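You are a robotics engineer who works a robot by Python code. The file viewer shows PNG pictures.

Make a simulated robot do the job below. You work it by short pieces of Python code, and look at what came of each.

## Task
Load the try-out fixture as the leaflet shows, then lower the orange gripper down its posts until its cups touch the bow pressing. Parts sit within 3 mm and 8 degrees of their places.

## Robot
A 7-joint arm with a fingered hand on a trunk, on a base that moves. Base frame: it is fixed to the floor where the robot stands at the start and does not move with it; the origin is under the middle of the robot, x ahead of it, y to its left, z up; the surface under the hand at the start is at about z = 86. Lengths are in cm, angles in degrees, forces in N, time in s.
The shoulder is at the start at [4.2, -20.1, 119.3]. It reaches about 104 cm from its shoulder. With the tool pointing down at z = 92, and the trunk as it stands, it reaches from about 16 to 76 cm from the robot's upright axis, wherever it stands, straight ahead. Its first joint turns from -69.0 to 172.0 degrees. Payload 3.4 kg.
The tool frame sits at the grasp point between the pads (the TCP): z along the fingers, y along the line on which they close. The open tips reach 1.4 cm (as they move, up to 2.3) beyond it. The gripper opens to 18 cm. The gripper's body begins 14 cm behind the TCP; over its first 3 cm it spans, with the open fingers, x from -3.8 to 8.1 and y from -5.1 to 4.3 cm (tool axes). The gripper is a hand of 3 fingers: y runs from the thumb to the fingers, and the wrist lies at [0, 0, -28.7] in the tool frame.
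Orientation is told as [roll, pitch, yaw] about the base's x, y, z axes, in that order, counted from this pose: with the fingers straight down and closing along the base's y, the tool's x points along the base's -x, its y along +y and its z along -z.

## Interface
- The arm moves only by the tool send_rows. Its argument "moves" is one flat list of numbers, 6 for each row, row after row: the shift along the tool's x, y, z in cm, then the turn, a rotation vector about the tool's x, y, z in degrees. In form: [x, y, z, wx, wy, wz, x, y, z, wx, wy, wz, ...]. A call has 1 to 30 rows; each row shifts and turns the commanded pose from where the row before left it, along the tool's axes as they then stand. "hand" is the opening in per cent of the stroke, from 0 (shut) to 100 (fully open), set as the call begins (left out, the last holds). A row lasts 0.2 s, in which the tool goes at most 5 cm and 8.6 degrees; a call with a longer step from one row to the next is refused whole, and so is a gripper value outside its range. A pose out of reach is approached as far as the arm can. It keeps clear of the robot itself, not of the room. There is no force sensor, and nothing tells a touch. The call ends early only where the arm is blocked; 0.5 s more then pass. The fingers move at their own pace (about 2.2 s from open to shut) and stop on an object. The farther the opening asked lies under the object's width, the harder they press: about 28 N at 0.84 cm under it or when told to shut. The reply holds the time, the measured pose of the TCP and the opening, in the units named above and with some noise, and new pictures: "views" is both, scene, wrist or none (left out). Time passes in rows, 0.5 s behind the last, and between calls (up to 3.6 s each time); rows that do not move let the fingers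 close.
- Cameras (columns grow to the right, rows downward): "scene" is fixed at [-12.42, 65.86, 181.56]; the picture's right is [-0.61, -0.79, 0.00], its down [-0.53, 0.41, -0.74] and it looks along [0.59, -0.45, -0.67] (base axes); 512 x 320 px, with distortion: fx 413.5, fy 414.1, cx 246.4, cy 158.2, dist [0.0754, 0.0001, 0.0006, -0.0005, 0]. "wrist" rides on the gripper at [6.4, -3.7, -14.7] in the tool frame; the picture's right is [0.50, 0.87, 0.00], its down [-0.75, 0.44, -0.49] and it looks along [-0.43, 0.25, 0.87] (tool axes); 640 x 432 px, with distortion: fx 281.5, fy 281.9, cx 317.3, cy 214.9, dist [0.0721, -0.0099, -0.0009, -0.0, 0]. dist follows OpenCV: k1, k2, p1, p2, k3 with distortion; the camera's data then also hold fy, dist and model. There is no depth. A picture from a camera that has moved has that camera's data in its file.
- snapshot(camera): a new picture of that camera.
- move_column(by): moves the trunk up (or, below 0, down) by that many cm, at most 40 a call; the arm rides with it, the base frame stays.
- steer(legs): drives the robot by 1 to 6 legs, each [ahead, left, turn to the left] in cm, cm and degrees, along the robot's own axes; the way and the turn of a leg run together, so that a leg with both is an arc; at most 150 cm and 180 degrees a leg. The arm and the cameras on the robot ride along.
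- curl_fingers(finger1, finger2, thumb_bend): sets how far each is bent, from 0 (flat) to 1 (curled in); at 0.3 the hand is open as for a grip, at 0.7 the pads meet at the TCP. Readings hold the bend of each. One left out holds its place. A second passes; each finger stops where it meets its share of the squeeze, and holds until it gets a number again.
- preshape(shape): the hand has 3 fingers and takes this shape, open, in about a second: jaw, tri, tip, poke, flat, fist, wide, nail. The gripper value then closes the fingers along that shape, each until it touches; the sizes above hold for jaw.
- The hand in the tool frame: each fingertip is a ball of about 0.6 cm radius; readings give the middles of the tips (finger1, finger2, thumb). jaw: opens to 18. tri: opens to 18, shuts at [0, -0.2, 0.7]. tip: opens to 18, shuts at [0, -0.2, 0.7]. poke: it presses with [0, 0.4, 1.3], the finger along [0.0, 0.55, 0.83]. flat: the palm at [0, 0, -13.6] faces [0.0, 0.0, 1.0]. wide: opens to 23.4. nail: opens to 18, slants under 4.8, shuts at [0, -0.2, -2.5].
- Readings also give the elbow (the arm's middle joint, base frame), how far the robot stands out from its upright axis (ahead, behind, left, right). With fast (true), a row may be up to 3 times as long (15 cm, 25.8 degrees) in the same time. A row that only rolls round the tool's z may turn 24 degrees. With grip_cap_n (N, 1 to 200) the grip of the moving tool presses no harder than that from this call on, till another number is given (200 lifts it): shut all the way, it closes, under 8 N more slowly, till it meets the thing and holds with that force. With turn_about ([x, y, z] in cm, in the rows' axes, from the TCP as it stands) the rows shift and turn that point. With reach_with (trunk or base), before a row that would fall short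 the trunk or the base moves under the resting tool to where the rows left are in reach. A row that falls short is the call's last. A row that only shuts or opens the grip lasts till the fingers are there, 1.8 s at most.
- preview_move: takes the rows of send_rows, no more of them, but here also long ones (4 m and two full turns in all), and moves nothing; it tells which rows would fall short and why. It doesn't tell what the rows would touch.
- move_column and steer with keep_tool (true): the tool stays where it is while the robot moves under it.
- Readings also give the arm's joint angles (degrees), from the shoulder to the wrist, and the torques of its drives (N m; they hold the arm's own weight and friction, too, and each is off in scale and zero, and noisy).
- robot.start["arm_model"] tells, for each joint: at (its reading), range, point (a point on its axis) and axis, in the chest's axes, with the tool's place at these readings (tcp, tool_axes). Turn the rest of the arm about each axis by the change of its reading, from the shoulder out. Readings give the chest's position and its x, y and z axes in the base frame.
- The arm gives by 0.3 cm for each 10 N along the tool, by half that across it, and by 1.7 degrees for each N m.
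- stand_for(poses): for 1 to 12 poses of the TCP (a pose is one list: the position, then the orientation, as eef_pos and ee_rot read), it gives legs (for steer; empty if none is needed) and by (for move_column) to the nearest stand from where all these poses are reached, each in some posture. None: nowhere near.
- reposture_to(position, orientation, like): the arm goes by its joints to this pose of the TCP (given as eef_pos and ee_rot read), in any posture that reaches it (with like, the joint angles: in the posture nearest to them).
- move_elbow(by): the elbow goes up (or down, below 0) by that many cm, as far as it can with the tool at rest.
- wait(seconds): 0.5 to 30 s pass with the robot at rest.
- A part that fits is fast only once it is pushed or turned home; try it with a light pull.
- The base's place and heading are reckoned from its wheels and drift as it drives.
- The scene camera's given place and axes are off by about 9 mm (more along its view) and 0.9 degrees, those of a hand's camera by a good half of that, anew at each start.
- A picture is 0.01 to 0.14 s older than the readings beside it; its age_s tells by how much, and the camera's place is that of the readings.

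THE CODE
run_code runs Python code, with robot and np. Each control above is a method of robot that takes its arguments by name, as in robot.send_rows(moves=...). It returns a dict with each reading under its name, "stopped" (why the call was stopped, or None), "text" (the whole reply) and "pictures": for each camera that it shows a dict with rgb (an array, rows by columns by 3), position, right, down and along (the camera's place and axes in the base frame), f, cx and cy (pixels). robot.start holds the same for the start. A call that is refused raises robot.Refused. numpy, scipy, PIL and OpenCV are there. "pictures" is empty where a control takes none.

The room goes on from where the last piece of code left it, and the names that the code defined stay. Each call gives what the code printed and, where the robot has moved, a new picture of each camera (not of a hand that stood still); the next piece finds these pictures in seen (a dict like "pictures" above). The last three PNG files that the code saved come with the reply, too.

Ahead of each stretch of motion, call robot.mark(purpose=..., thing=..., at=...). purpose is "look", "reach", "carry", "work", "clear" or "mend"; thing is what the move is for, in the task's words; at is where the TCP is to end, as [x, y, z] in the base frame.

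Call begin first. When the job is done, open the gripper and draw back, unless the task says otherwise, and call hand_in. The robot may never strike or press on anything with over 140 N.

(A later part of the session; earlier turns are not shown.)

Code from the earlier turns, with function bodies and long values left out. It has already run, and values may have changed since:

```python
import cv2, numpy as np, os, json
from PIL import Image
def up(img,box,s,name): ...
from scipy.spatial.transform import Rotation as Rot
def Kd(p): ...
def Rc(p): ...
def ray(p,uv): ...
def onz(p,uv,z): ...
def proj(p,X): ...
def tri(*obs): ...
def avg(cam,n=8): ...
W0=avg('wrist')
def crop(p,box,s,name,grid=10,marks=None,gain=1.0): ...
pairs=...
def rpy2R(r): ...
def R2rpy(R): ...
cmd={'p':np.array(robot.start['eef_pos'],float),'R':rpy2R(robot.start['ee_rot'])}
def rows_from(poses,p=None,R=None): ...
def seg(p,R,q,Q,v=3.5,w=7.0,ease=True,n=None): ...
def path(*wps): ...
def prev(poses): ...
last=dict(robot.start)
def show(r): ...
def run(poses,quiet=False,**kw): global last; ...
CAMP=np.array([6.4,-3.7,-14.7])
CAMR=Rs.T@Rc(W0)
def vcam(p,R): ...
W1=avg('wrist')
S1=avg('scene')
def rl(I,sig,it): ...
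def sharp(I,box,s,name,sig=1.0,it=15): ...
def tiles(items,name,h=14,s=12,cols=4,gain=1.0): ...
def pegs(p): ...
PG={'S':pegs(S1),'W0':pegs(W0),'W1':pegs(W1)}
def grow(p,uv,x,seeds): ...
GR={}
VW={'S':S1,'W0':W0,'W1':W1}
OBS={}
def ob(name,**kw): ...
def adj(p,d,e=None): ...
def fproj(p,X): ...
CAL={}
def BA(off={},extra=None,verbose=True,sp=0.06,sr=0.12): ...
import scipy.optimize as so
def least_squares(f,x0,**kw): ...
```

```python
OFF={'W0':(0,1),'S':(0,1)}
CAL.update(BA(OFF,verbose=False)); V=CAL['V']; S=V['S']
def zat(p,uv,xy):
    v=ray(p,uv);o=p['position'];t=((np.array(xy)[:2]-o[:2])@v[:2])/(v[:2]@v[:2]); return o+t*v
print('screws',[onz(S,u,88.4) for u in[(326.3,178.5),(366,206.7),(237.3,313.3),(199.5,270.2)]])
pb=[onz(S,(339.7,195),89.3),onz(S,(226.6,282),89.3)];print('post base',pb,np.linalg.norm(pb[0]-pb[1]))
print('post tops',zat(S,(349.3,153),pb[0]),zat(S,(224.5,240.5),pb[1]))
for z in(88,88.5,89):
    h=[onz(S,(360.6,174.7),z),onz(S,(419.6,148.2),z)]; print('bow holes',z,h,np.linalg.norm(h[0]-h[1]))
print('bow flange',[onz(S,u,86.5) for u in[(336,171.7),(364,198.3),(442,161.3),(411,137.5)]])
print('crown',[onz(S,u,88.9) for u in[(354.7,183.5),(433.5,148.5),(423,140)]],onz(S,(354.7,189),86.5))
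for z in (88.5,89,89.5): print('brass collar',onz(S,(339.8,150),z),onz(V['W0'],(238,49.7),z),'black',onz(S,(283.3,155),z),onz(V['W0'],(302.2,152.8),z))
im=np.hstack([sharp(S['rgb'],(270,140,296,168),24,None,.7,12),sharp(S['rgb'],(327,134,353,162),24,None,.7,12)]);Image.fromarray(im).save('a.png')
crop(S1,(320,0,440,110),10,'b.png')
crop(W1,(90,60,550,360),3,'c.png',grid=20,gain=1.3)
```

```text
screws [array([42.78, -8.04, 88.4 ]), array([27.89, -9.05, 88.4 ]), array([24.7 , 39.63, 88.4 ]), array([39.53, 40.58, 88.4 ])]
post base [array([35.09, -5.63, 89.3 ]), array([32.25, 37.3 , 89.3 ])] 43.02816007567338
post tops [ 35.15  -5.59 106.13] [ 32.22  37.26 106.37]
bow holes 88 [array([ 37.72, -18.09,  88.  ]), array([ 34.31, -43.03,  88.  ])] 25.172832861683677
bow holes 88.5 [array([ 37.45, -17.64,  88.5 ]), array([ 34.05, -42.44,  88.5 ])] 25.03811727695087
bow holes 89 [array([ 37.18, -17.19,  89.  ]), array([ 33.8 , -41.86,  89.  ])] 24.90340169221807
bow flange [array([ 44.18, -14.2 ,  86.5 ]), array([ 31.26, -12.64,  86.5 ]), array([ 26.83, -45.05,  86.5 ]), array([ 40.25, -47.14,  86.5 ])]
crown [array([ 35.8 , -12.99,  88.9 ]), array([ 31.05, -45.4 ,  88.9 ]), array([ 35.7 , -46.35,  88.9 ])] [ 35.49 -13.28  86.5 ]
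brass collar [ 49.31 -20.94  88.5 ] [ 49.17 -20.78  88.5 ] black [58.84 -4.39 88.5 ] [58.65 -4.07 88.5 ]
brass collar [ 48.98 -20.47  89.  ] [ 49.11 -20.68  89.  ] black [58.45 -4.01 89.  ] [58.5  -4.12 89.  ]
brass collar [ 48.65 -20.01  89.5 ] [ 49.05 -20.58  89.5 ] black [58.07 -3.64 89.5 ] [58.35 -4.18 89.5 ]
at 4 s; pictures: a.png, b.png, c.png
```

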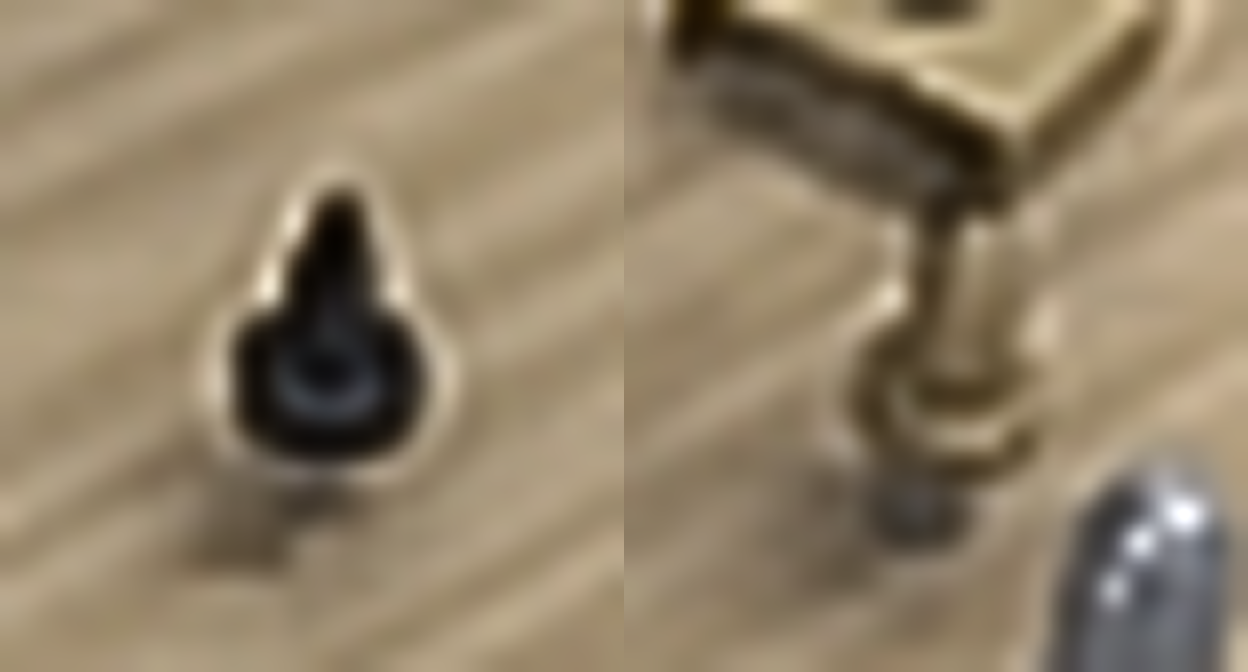

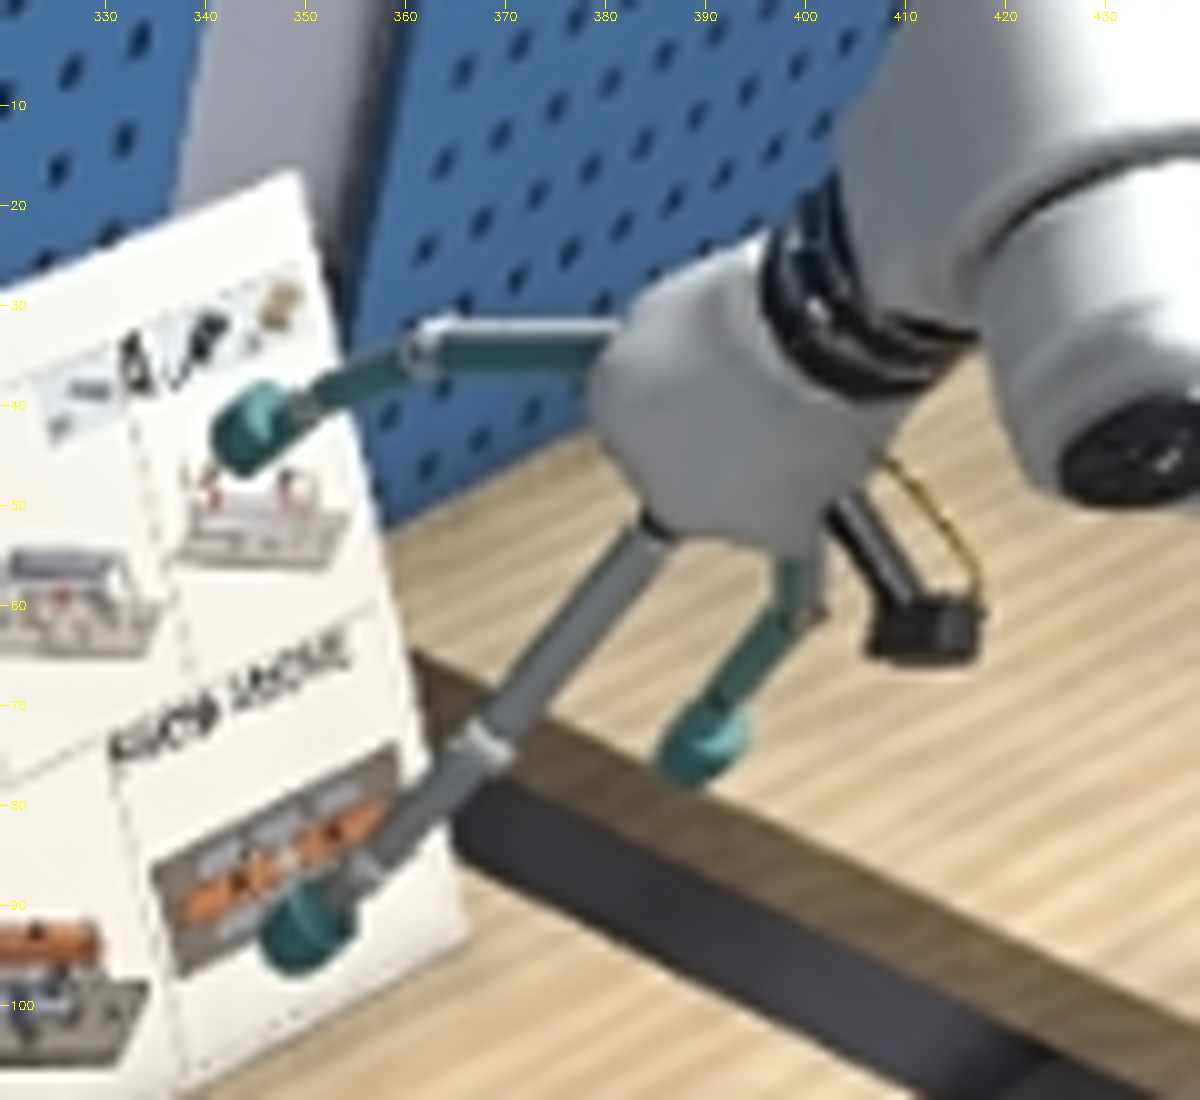

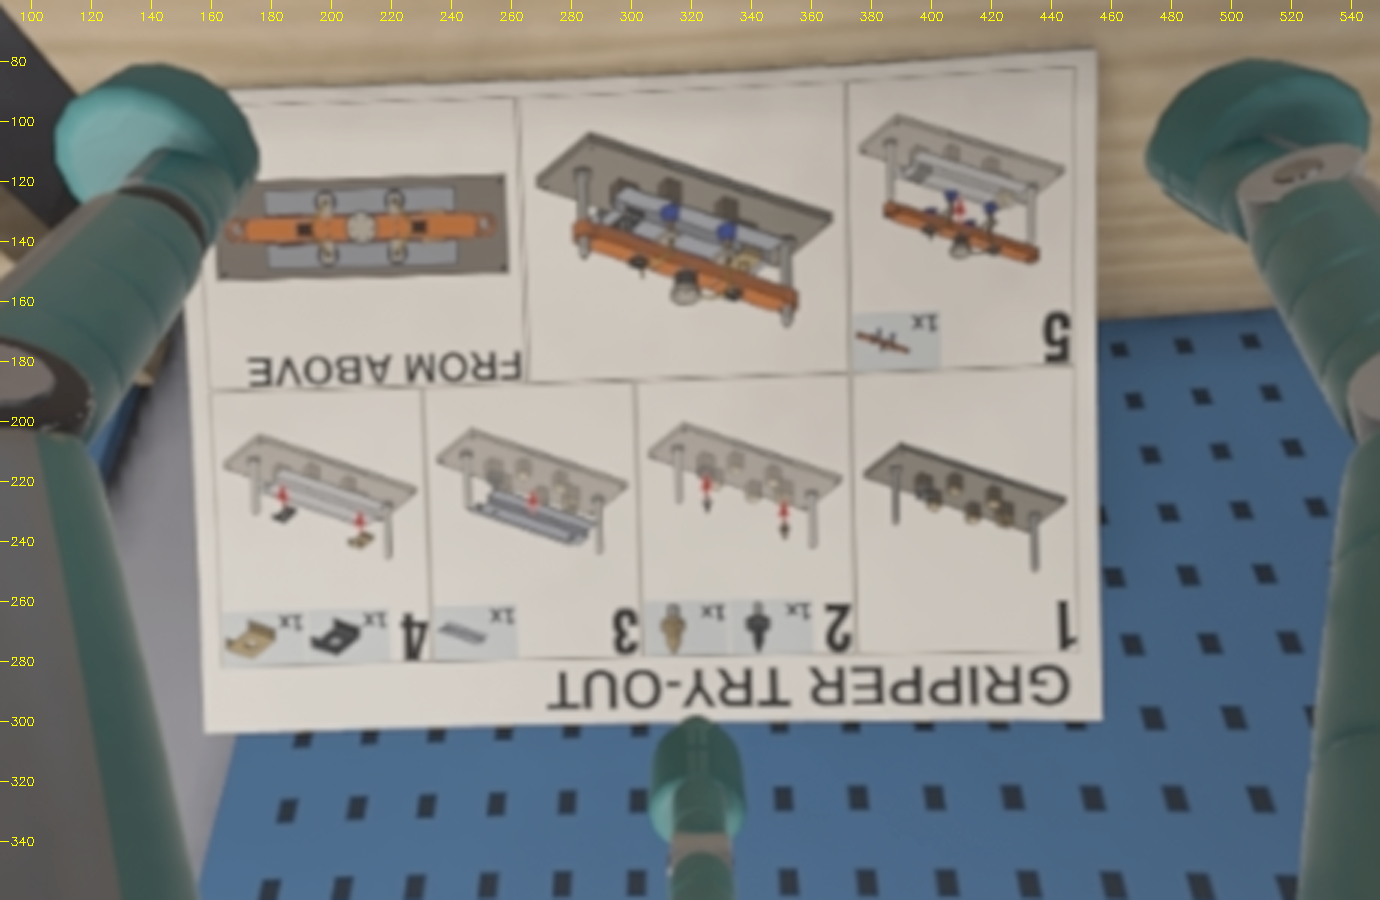

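```python
def look(name,n=6,scene=False):
    p=avg('wrist',n); p['tcp']=(np.array(last['eef_pos']),rpy2R(last['ee_rot'])); p['cmd']=(cmd['p'].copy(),cmd['R'].copy()); p['last']={k:v for k,v in last.items() if k!='pictures'}
    RAW[name]=p
    q=adj(p,CAL['dw']); C[name]=q
    if scene:
        s=avg('scene',n); SC[name]=adj(s,CAL['ds'])
    return q
RAW={'W0':W0,'W1':W1};C={'W0':V['W0'],'W1':V['W1']};SC={}
tgt=[49.1,-20.7,100]
ps=path((tgt,[0,0,-30]))
prev(ps)
robot.mark(purpose='reach',thing='brass pin',at=[49.1,-20.7,90.5])
r=run(ps,hand=28)
W2=look('W2',scene=True)
crop(W2,(170,60,470,300),5,'a.png',grid=20,gain=1.2)
crop(SC['W2'],(300,60,400,170),10,'b.png')
```

```text
every row is in reach
fingertips at the last pose, as now bent (base frame): [[44.2, -12.4, 99.4], [58.6, -20.7, 99.5], [44.2, -29.0, 99.5]]
{'stopped': None, 'time': 5.5, 'eef_pos': [48.91, -20.69, 100.33], 'ee_rot': [-0.3, -0.1, -30.1], 'width': 6.02, 'bend': [0.57, 0.57, 0.56], 'fingertips': [[3.22, 1.85, 0.7], [-3.18, 1.79, 0.68], [-0.02, -3.72, 0.78]], 'joint angles': [117.3, 55.1, -99.8, 125.8, 105.7, -90.4, 9.6], 'joint torques': [15.67, -4.01, 10.53, -2.87, -0.79, 0.02, -0.09], 'elbow': [27.12, -49.84, 128.48]}
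cmd [ 49.1 -20.7 100. ] [  0.   0. -30.]
at 6 s; pictures: scene, wrist, a.png, b.png
```

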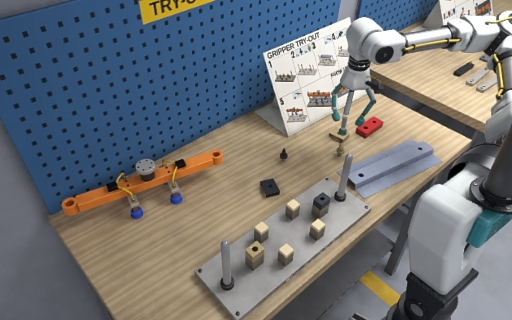

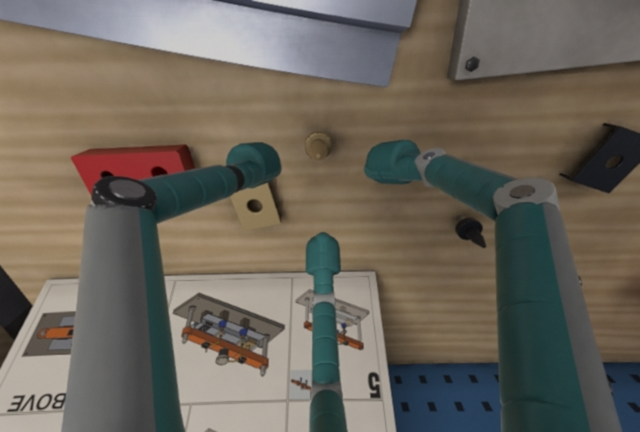

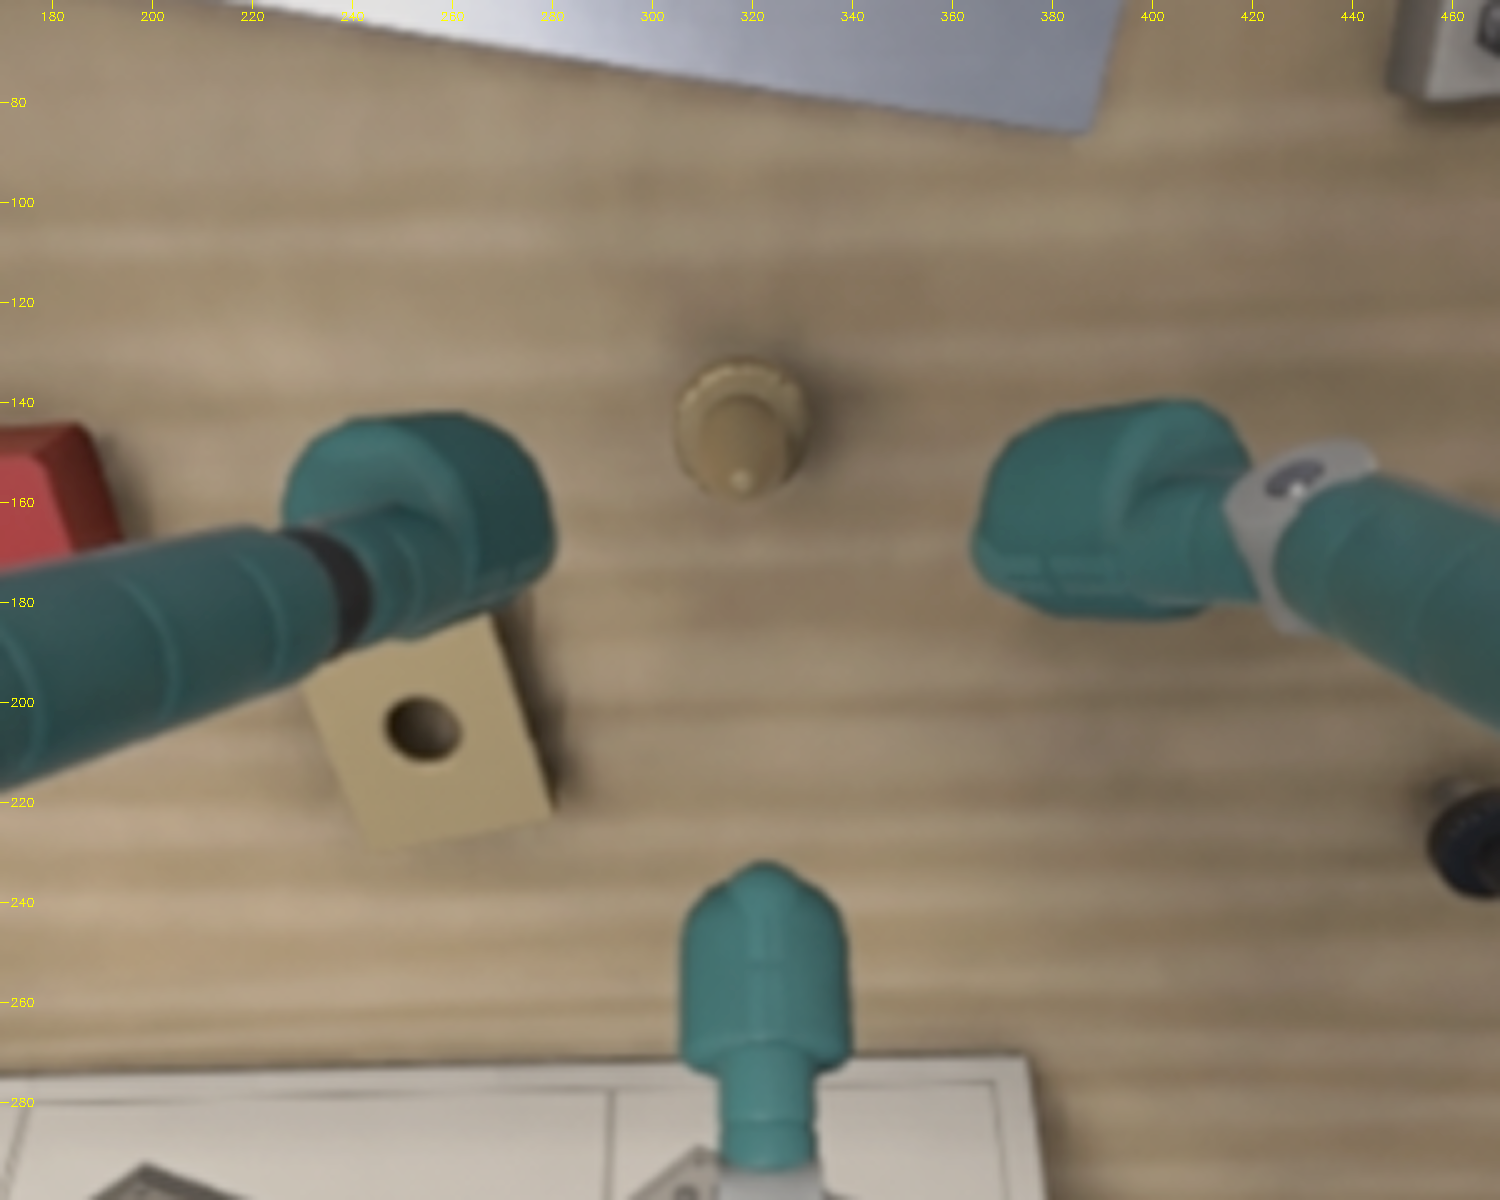

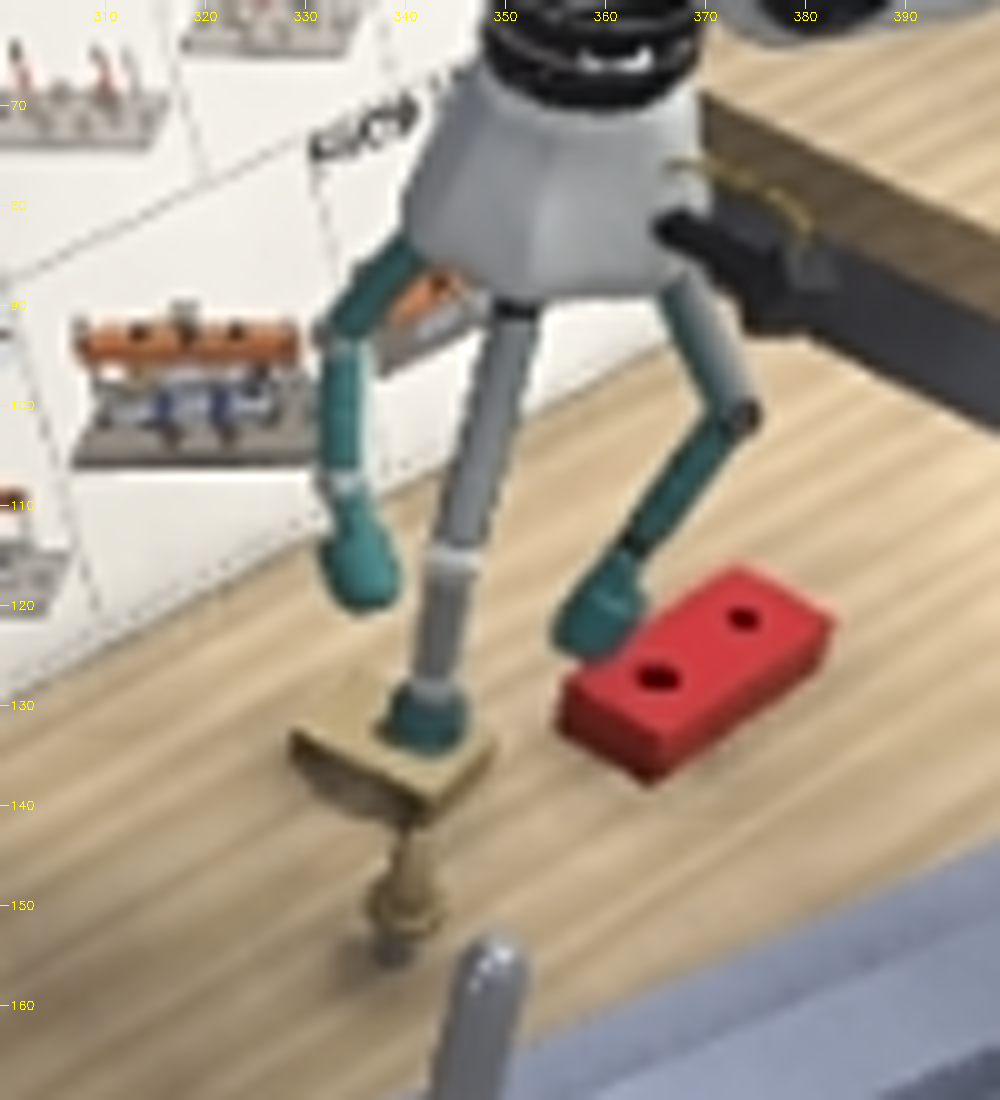

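```python
def tcp_of(p):
    R=Rc(p)@CAMR.T; return p['position']-R@CAMP,R
for k,p in RAW.items(): t,R=tcp_of(p); print(k,t,R2rpy(R),p['tcp'][0],R2rpy(p['tcp'][1]))
t,R=tcp_of(RAW['W2'])
ft=np.array(last['fingertips'])@R.T+t
def sph(p,c,r,n=24):
    v=c-p['position'];v/=np.linalg.norm(v);a=np.cross(v,[0.3,0.5,0.1]);a/=np.linalg.norm(a);b=np.cross(v,a);th=np.linspace(0,2*np.pi,n,endpoint=False)
    return fproj(p,c+r*(np.outer(np.cos(th),a)+np.outer(np.sin(th),b)))
crop(W2,(220,120,430,280),7,'a.png',marks=np.vstack([sph(W2,c,.6) for c in ft]),gain=1.2)
X=CAL['X']
ks=['plate screw','bow corner','brass cap hole','black cap hole','bcap c1','bcap c2','leaf BL','black pin tip']
tiles([(W2,fproj(W2,X[k]),k) for k in ks]+[(W2,(317.7,155),'btip'),(W2,(317.7,144.5),'bcollar'),(V['W0'],(232.8,49.5),'btip'),(V['W0'],(238,49.7),'bcollar')],'b.png',h=15,gain=1.2)
crop(W2,(430,110,640,300),7,'c.png',gain=1.6)
```

```text
W0 [ 49.25  -6.12 126.62] [0.2 0.1 0.1] [ 49.18  -6.2  126.51] [0.2 0.1 0.1]
W1 [ 54.98 -30.97 112.34] [ 17.41 -27.46 -36.02] [ 54.89 -31.21 112.14] [ 17.4 -27.5 -36.3]
W2 [ 49.04 -20.57 100.35] [  0.07   0.06 -29.91] [ 48.91 -20.69 100.33] [ -0.3  -0.1 -30.1]
at 6 s; pictures: a.png, b.png, c.png
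```

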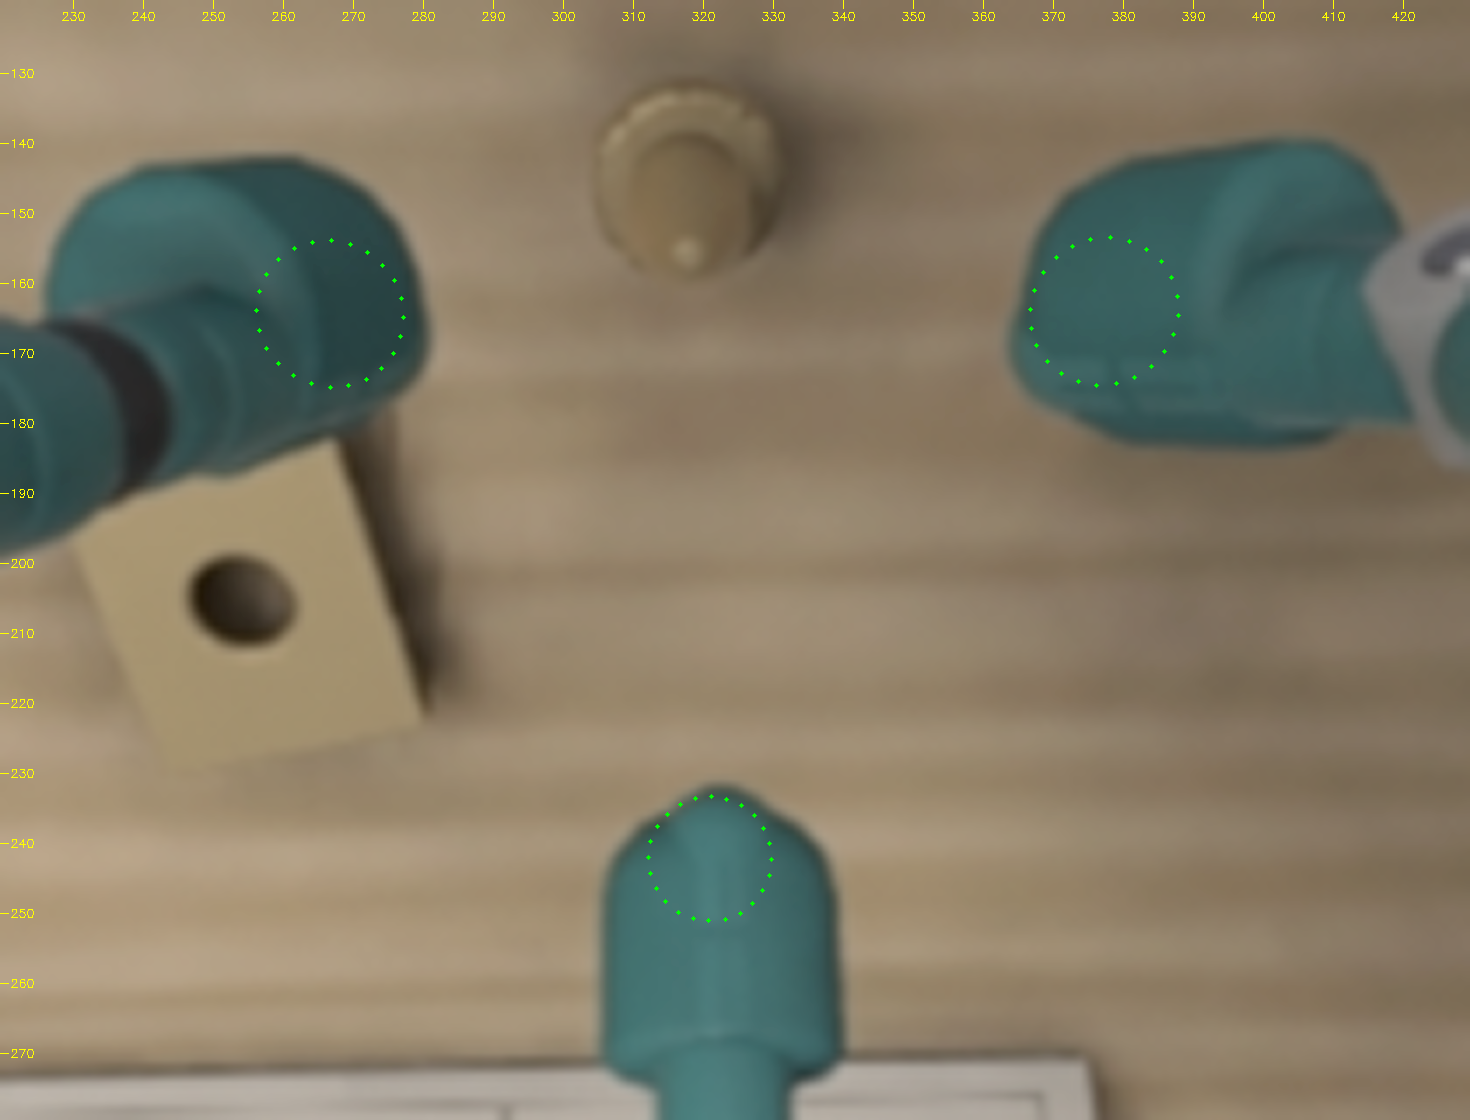

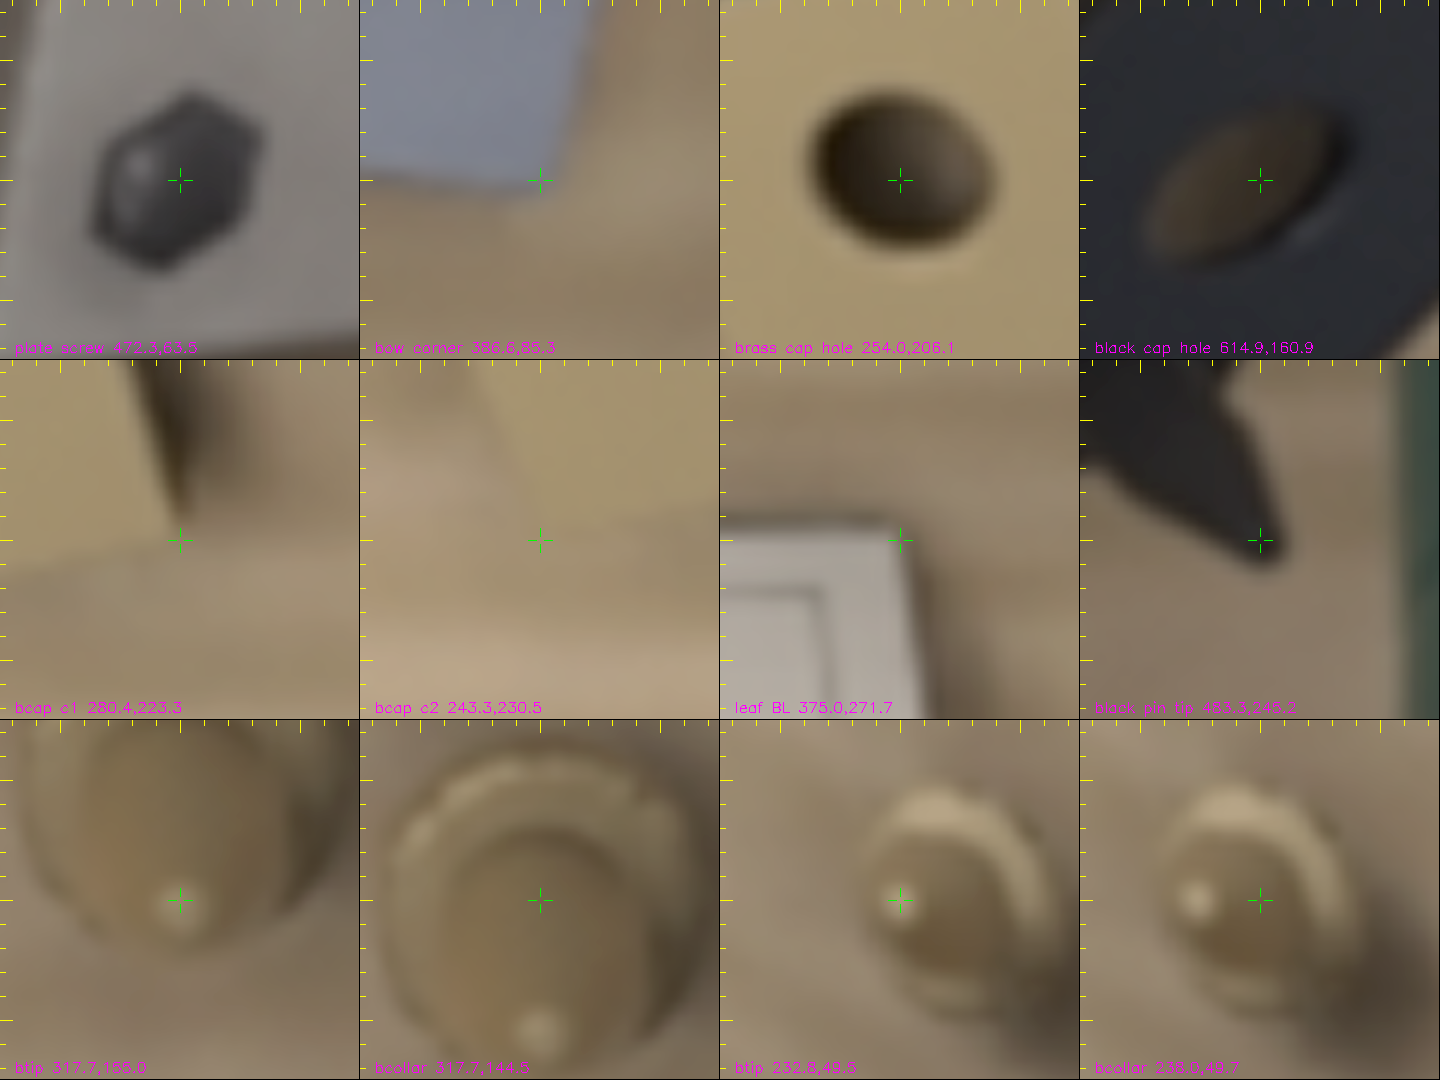

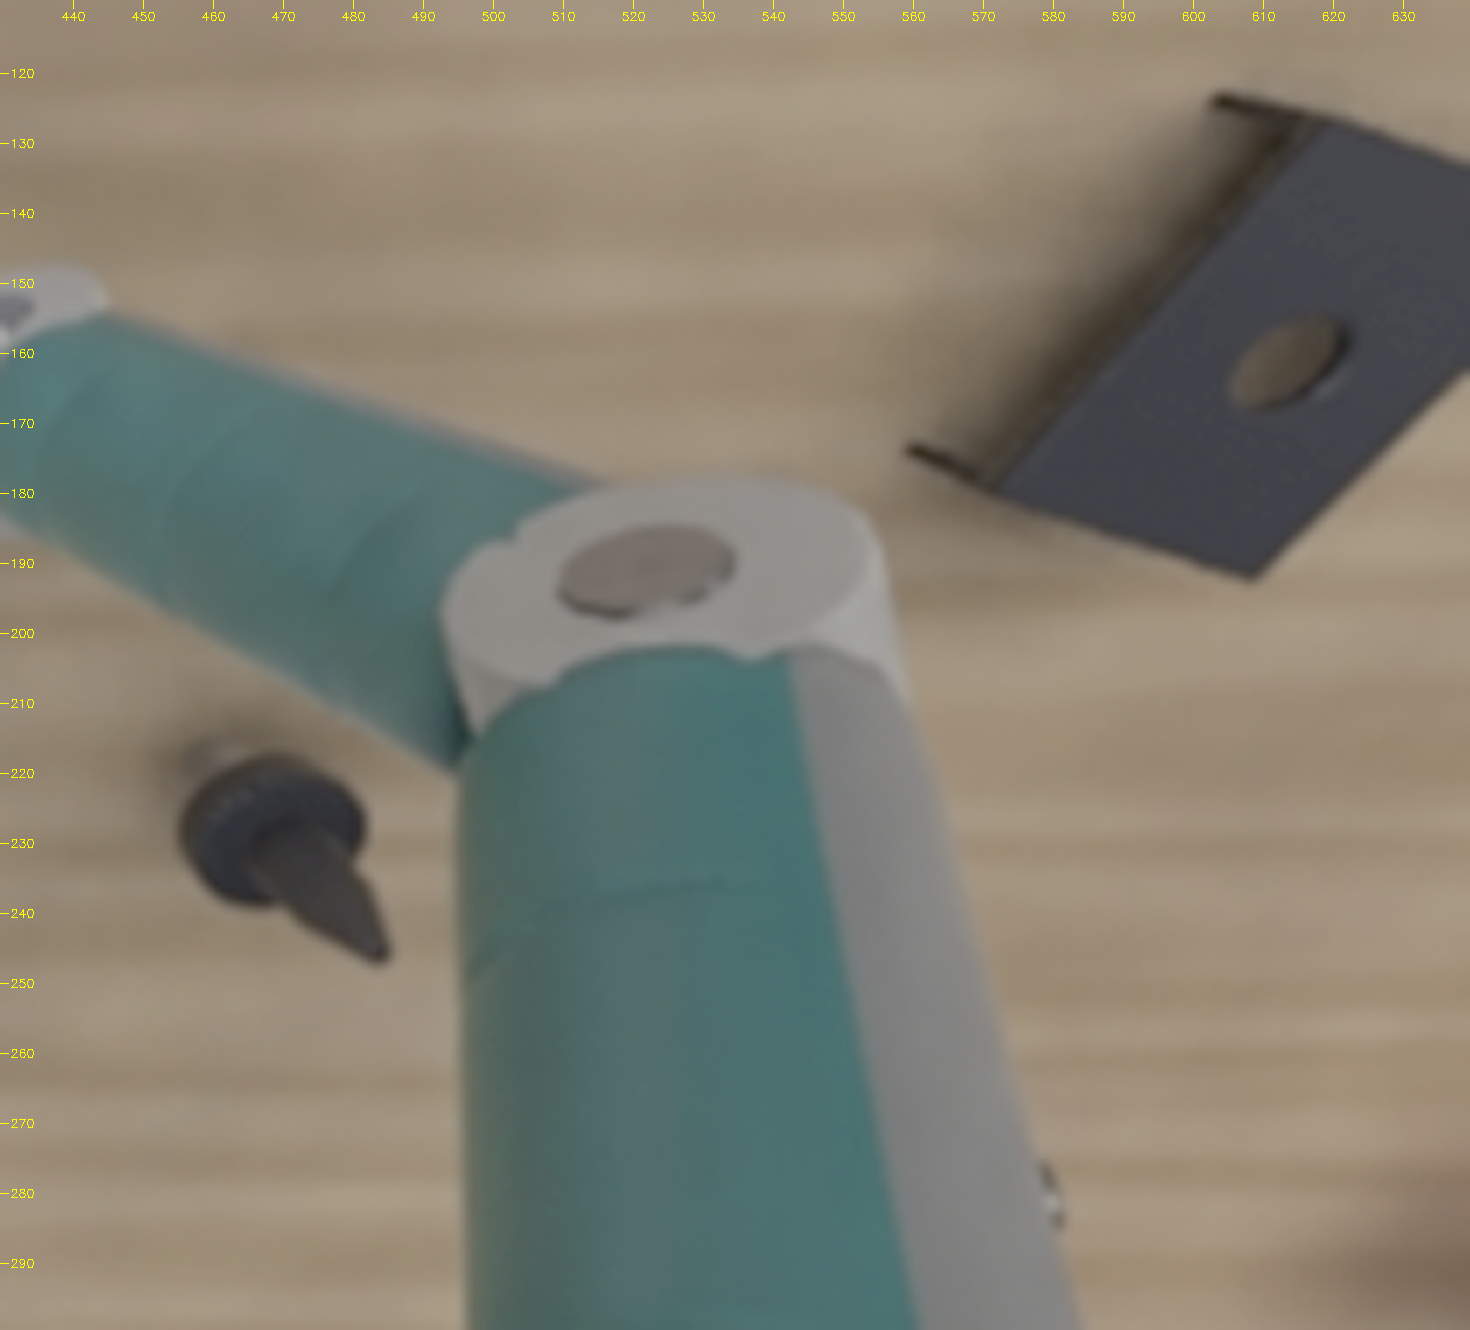

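```python
VW['W2']=RAW['W2']
ob('plate screw',W2=(472,63.7));ob('bow corner',W2=(387.4,87));ob('brass cap hole',W2=(254.2,205.6));ob('black cap hole',W2=(614.2,161.6))
ob('bcap c1',W2=(280.2,222.5));ob('leaf BL',W2=(375,270.8));ob('black pin tip',W2=(483.6,245.5))
ob('brass tip',W2=(317.7,155.3),W0=(232.8,49.5));ob('brass collar',W2=(317.9,144.3),W0=(238,49.7),S=(339.8,150))
ob('black collar',W2=(468.3,228.3),W0=(302.2,152.8),S=(283.3,155))
ob('kcap c1',W2=(608.5,192.7),W0=(369,166.5),S=(272.5,178))
CAL.update(BA(OFF))
```

```text
cost 209.6775308366825 ds [ 0.    0.72 -0.61 -1.33  0.08 -0.04] dw [-0.37  0.07 -0.33 -0.24  0.35  0.16] sd [0.18 0.14 0.15 0.11 0.15 0.16] g [82.42 60.37 88.58  3.71  3.82  3.82]
{'W0': [0.01, 0.02, -0.01, 0.05, -0.06, 0.02], 'W1': [-0.0, -0.0, -0.03, 0.04, 0.09, -0.16], 'W2': [-0.0, -0.03, 0.05, 0.08, -0.03, 0.14]}
brass cap hole [ 56.1  -27.8   87.85] sd [0.17 0.23 0.32] {'S': [0.2, 0.0], 'W0': [0.1, 0.1], 'W2': [-0.0, -0.0]}
black cap hole [51.38  7.82 87.94] sd [0.16 0.22 0.22] {'S': [0.3, -0.2], 'W0': [0.5, 0.2], 'W2': [-0.1, 0.0]}
plate screw [42.68 -8.   88.17] sd [0.13 0.19 0.23] {'S': [0.5, 0.0], 'W0': [0.5, -0.1], 'W2': [-0.1, 0.2]}
leaf BL [ 66.6  -13.2   86.55] sd [0.17 0.23 0.24] {'S': [-0.0, 0.0], 'W0': [0.4, -0.1], 'W1': [0.0, -0.0], 'W2': [-0.3, 0.2]}
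leaf TL [ 81.71 -12.9  112.66] sd [0.2  0.26 0.19] {'S': [0.2, 0.2], 'W0': [-0.4, 0.3], 'W1': [0.3, -0.4]}
bow corner [ 44.44 -14.31  86.16] sd [0.12 0.19 0.26] {'S': [-0.4, -0.5], 'W0': [0.2, 0.3], 'W2': [-0.2, -0.3]}
black sock [34.5   3.37 94.32] sd [0.15 0.19 0.25] {'S': [0.2, 0.0], 'W0': [0.0, 0.1]}
brass sock [32.78 28.41 94.24] sd [0.21 0.22 0.23] {'S': [0.1, 0.0], 'W0': [0.0, 0.0]}
gr R [67.05 16.77 94.64] sd [0.23 0.26 0.26] {'S': [0.2, 0.2], 'W0': [-0.0, 0.2]}
gr L [74.78 59.3  94.67] sd [0.33 0.35 0.24] {'S': [0.2, 0.3], 'W0': [-0.1, 0.3]}
flange [71.07 37.91 99.15] sd [0.27 0.3  0.23] {'S': [0.3, 0.4], 'W0': [-0.1, 0.3]}
screw L near [24.69 39.91 87.98] sd [0.25 0.24 0.24] {'S': [0.2, 0.1], 'W0': [0.0, 0.2]}
leaf TR [ 82.84 -55.41 112.55] sd [0.42 0.37 0.21] {'W1': [-0.0, 0.0], 'S': [-0.1, 0.1]}
bcap c1 [ 58.4  -25.07  87.69] sd [0.15 0.21 0.24] {'W0': [0.1, 0.0], 'W1': [-0.2, -0.1], 'S': [0.4, -0.1], 'W2': [0.3, 0.2]}
bcap c2 [ 59.26 -29.36  87.84] sd [0.16 0.21 0.25] {'W0': [0.2, 0.2], 'W1': [-0.1, -0.0], 'S': [0.4, -0.2]}
black pin tip [58.76 -3.96 91.56] sd [0.15 0.22 0.23] {'S': [-0.1, 0.2], 'W1': [0.4, 0.4], 'W2': [-0.5, -0.2]}
brass tip [ 49.23 -20.85  91.53] sd [0.14 0.2  0.33] {'W2': [-0.0, 0.0], 'W0': [0.0, -0.0]}
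brass collar [ 49.21 -20.81  88.29] sd [0.13 0.2  0.29] {'W2': [-0.0, 0.2], 'W0': [0.2, -0.1], 'S': [0.2, 0.2]}
black collar [58.64 -4.05 88.55] sd [0.16 0.22 0.23] {'W2': [-0.1, 0.1], 'W0': [0.2, 0.0], 'S': [0.2, 0.1]}
kcap c1 [53.91  7.33 89.51] sd [0.16 0.22 0.22] {'W2': [0.8, -0.2], 'W0': [-2.9, -4.2], 'S': [-6.5, -1.7]}
at 6 s; pictures: none, as the robot has not moved
```

```python
del OBS['kcap c1']; CAL['X'].pop('kcap c1')
def refit(verbose=False):
    CAL.update(BA(OFF,verbose=verbose)); 
    for k in RAW: C[k]=CAL['V'][k] if k in CAL['V'] else adj(RAW[k],CAL['dw'])
    print('cost',CAL['cost'],CAL['dw'])
refit(True); V=CAL['V'];S=V['S'];X=CAL['X']
def circ(c,r,n=36,R=np.eye(3)):
    th=np.linspace(0,2*np.pi,n,endpoint=False); return np.array(c)+r*np.c_[np.cos(th),np.sin(th),0*th]@R.T
def pinm(xy,prof): return np.vstack([circ([xy[0],xy[1],z],r,28) for z,r in prof])
bk=pinm(X['black collar'],[(86.1,.45),(88.1,1.2),(88.7,1.2),(90.2,.6),(91.6,.15)])
br=pinm(X['brass collar'],[(86.1,.65),(88.1,1.2),(88.5,1.2),(90.2,.8),(91.6,.2)])
a=crop(V['W2'],(445,205,500,255),14,None,marks=fproj(V['W2'],bk),gain=1.8)
b=crop(V['W1'],(560,0,615,50),14,None,marks=fproj(V['W1'],bk),gain=1.8)
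Image.fromarray(np.hstack([a,b])).save('a.png')
a=crop(V['W2'],(295,120,345,170),14,None,marks=fproj(V['W2'],br),gain=1.2)
b=crop(S,(328,136,353,161),28,None,marks=fproj(S,br),gain=1.2)
Image.fromarray(np.hstack([a,b])).save('b.png')
```

```text
cost 21.270384170368477 ds [ 0.15  0.41 -0.38 -1.39  0.08 -0.06] dw [-0.33  0.11 -0.38 -0.26  0.28  0.18] sd [0.18 0.14 0.15 0.11 0.15 0.16] g [82.31 60.07 88.81  3.67  3.8   3.8 ]
{'W0': [0.02, 0.0, -0.0, 0.07, 0.02, 0.03], 'W1': [-0.01, -0.0, -0.01, 0.04, 0.03, -0.08], 'W2': [0.0, -0.0, 0.02, -0.03, -0.03, 0.07]}
brass cap hole [ 56.01 -27.76  88.09] sd [0.17 0.23 0.32] {'S': [0.1, 0.1], 'W0': [0.0, 0.0], 'W2': [-0.0, 0.0]}
black cap hole [51.42  7.7  88.01] sd [0.16 0.22 0.22] {'S': [0.0, -0.0], 'W0': [-0.1, 0.1], 'W2': [0.0, -0.1]}
plate screw [42.72 -8.06 88.33] sd [0.13 0.19 0.23] {'S': [0.2, 0.1], 'W0': [0.0, 0.0], 'W2': [0.0, 0.1]}
leaf BL [ 66.52 -13.25  86.74] sd [0.17 0.23 0.24] {'S': [-0.1, 0.1], 'W0': [0.3, -0.2], 'W1': [-0.1, -0.2], 'W2': [-0.1, 0.4]}
leaf TL [ 81.56 -12.92 112.81] sd [0.2  0.26 0.19] {'S': [0.1, 0.2], 'W0': [-0.4, 0.2], 'W1': [0.3, -0.4]}
bow corner [ 44.45 -14.34  86.38] sd [0.12 0.19 0.26] {'S': [-0.6, -0.5], 'W0': [-0.2, 0.4], 'W2': [-0.1, -0.5]}
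black sock [34.52  3.31 94.6 ] sd [0.15 0.19 0.25] {'S': [-0.0, -0.0], 'W0': [-0.0, -0.0]}
brass sock [32.82 28.25 94.5 ] sd [0.21 0.22 0.23] {'S': [-0.2, -0.1], 'W0': [-0.0, -0.1]}
gr R [66.95 16.63 94.88] sd [0.23 0.26 0.26] {'S': [0.2, 0.2], 'W0': [-0.0, 0.2]}
gr L [74.7  59.03 94.87] sd [0.33 0.35 0.24] {'S': [0.2, 0.3], 'W0': [-0.1, 0.3]}
flange [70.98 37.69 99.36] sd [0.27 0.3  0.23] {'S': [0.2, 0.3], 'W0': [-0.1, 0.3]}
screw L near [24.76 39.71 88.25] sd [0.25 0.24 0.24] {'S': [-0.0, -0.0], 'W0': [-0.0, -0.0]}
leaf TR [ 82.66 -55.29 112.71] sd [0.42 0.37 0.21] {'W1': [-0.0, 0.0], 'S': [-0.1, 0.1]}
bcap c1 [ 58.35 -25.07  87.87] sd [0.15 0.21 0.24] {'W0': [-0.0, 0.0], 'W1': [-0.2, -0.2], 'S': [0.2, -0.1], 'W2': [0.3, 0.3]}
bcap c2 [ 59.2  -29.34  88.05] sd [0.16 0.21 0.25] {'W0': [0.1, 0.2], 'W1': [-0.0, -0.1], 'S': [0.3, -0.1]}
black pin tip [58.65 -4.1  91.79] sd [0.15 0.22 0.23] {'S': [0.1, 0.2], 'W1': [0.2, 0.3], 'W2': [-0.2, -0.2]}
brass tip [ 49.2  -20.83  91.73] sd [0.14 0.2  0.34] {'W2': [0.0, -0.0], 'W0': [-0.0, 0.0]}
brass collar [ 49.17 -20.79  88.54] sd [0.13 0.2  0.29] {'W2': [0.0, 0.2], 'W0': [0.0, -0.2], 'S': [0.1, 0.2]}
black collar [58.62 -4.14 88.67] sd [0.16 0.22 0.23] {'W2': [0.0, 0.1], 'W0': [-0.1, -0.1], 'S': [-0.0, 0.2]}
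cost 21.270384170368477 [-0.33  0.11 -0.38 -0.26  0.28  0.18]
at 6 s; pictures: a.png, b.png
```

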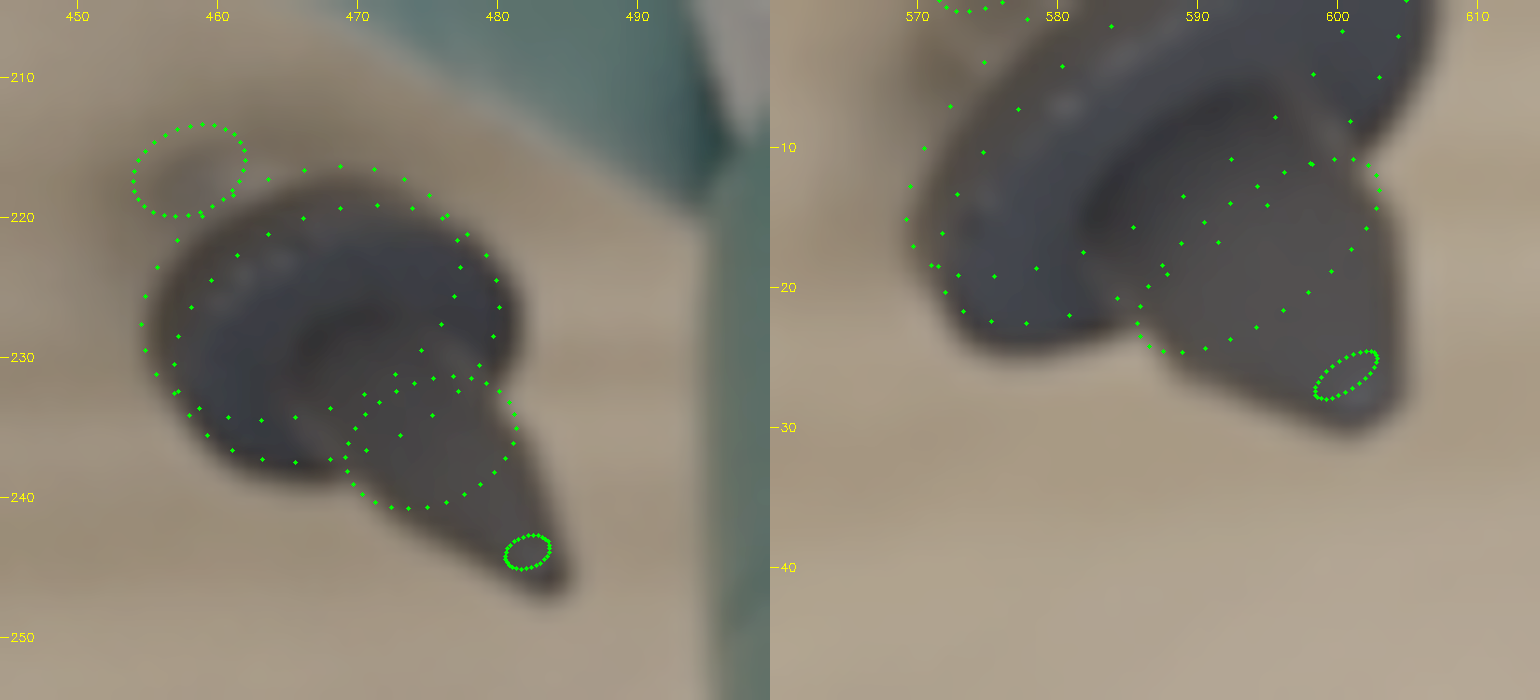

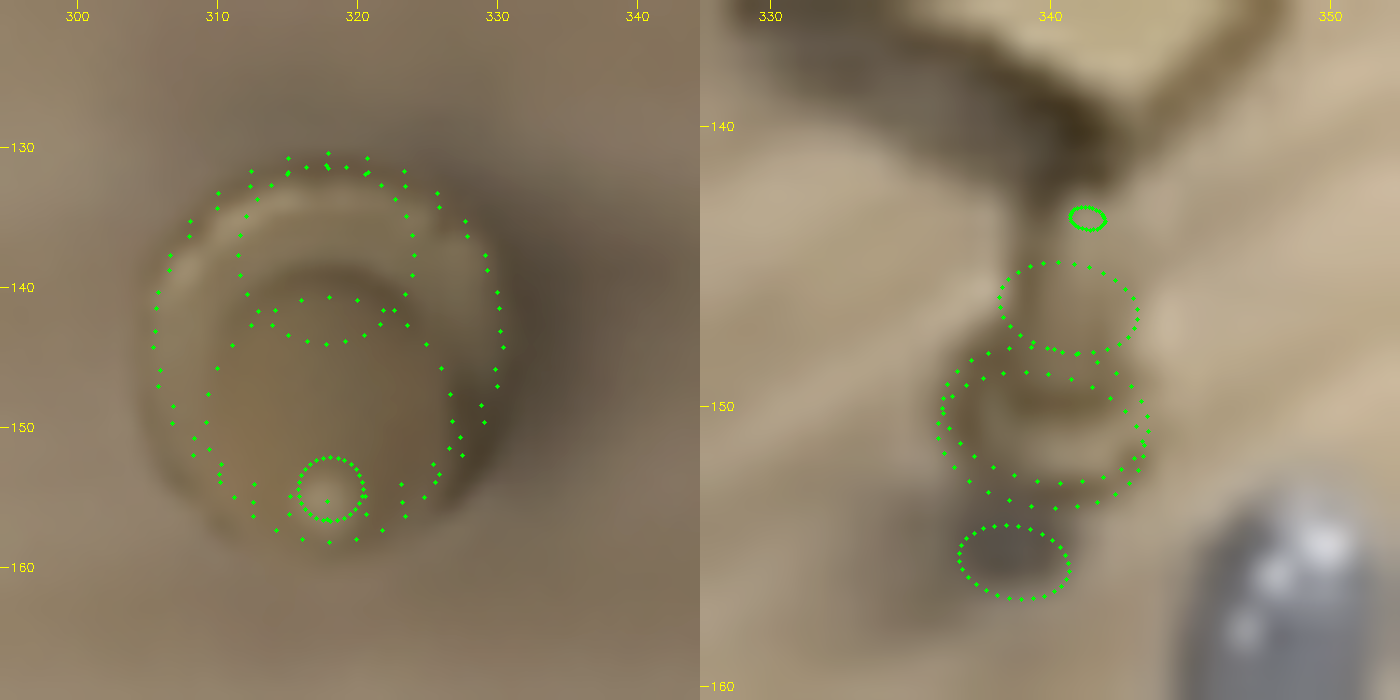

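```python
th=np.radians(29.5)
def off_from(name):
    t,R=tcp_of(RAW[name]); return t-RAW[name]['cmd'][0]
o=off_from('W2'); print(o)
tgt=np.array([49.18,-20.80,90.5])
r=run(path((tgt-o,[0,0,-30],dict(v=2.5))),hand=19)
W3=look('W3',scene=True); print(tcp_of(RAW['W3'])[0])
t,R=tcp_of(RAW['W3']); ft=np.array(last['fingertips'])@R.T+t
br=pinm(X['brass collar'],[(88.3,1.2),(88.9,1.2),(90.5,.8),(91.8,.2)])
crop(W3,(250,130,400,260),9,'a.png',marks=np.vstack([sph(W3,c,.6) for c in ft]+[fproj(W3,br)]),gain=1.2)
crop(SC['W3'],(315,115,370,170),18,'b.png')
```

```text
[-0.06  0.13  0.35]
{'stopped': None, 'time': 7.4, 'eef_pos': [49.16, -21.0, 90.6], 'ee_rot': [0.0, -0.1, -30.0], 'width': 3.3, 'bend': [0.62, 0.62, 0.63], 'fingertips': [[2.06, 1.2, 0.73], [-2.04, 1.25, 0.66], [-0.08, -2.32, 0.74]], 'joint angles': [109.8, 56.1, -106.0, 128.0, 94.4, -82.5, 10.5], 'joint torques': [15.72, -2.32, 9.93, -1.34, -0.92, 0.16, -0.1], 'elbow': [27.51, -50.38, 123.95]}
cmd [ 49.24 -20.93  90.15] [  0.   0. -30.]
[ 49.23 -20.94  90.62]
at 7 s; pictures: scene, wrist, a.png, b.png
```

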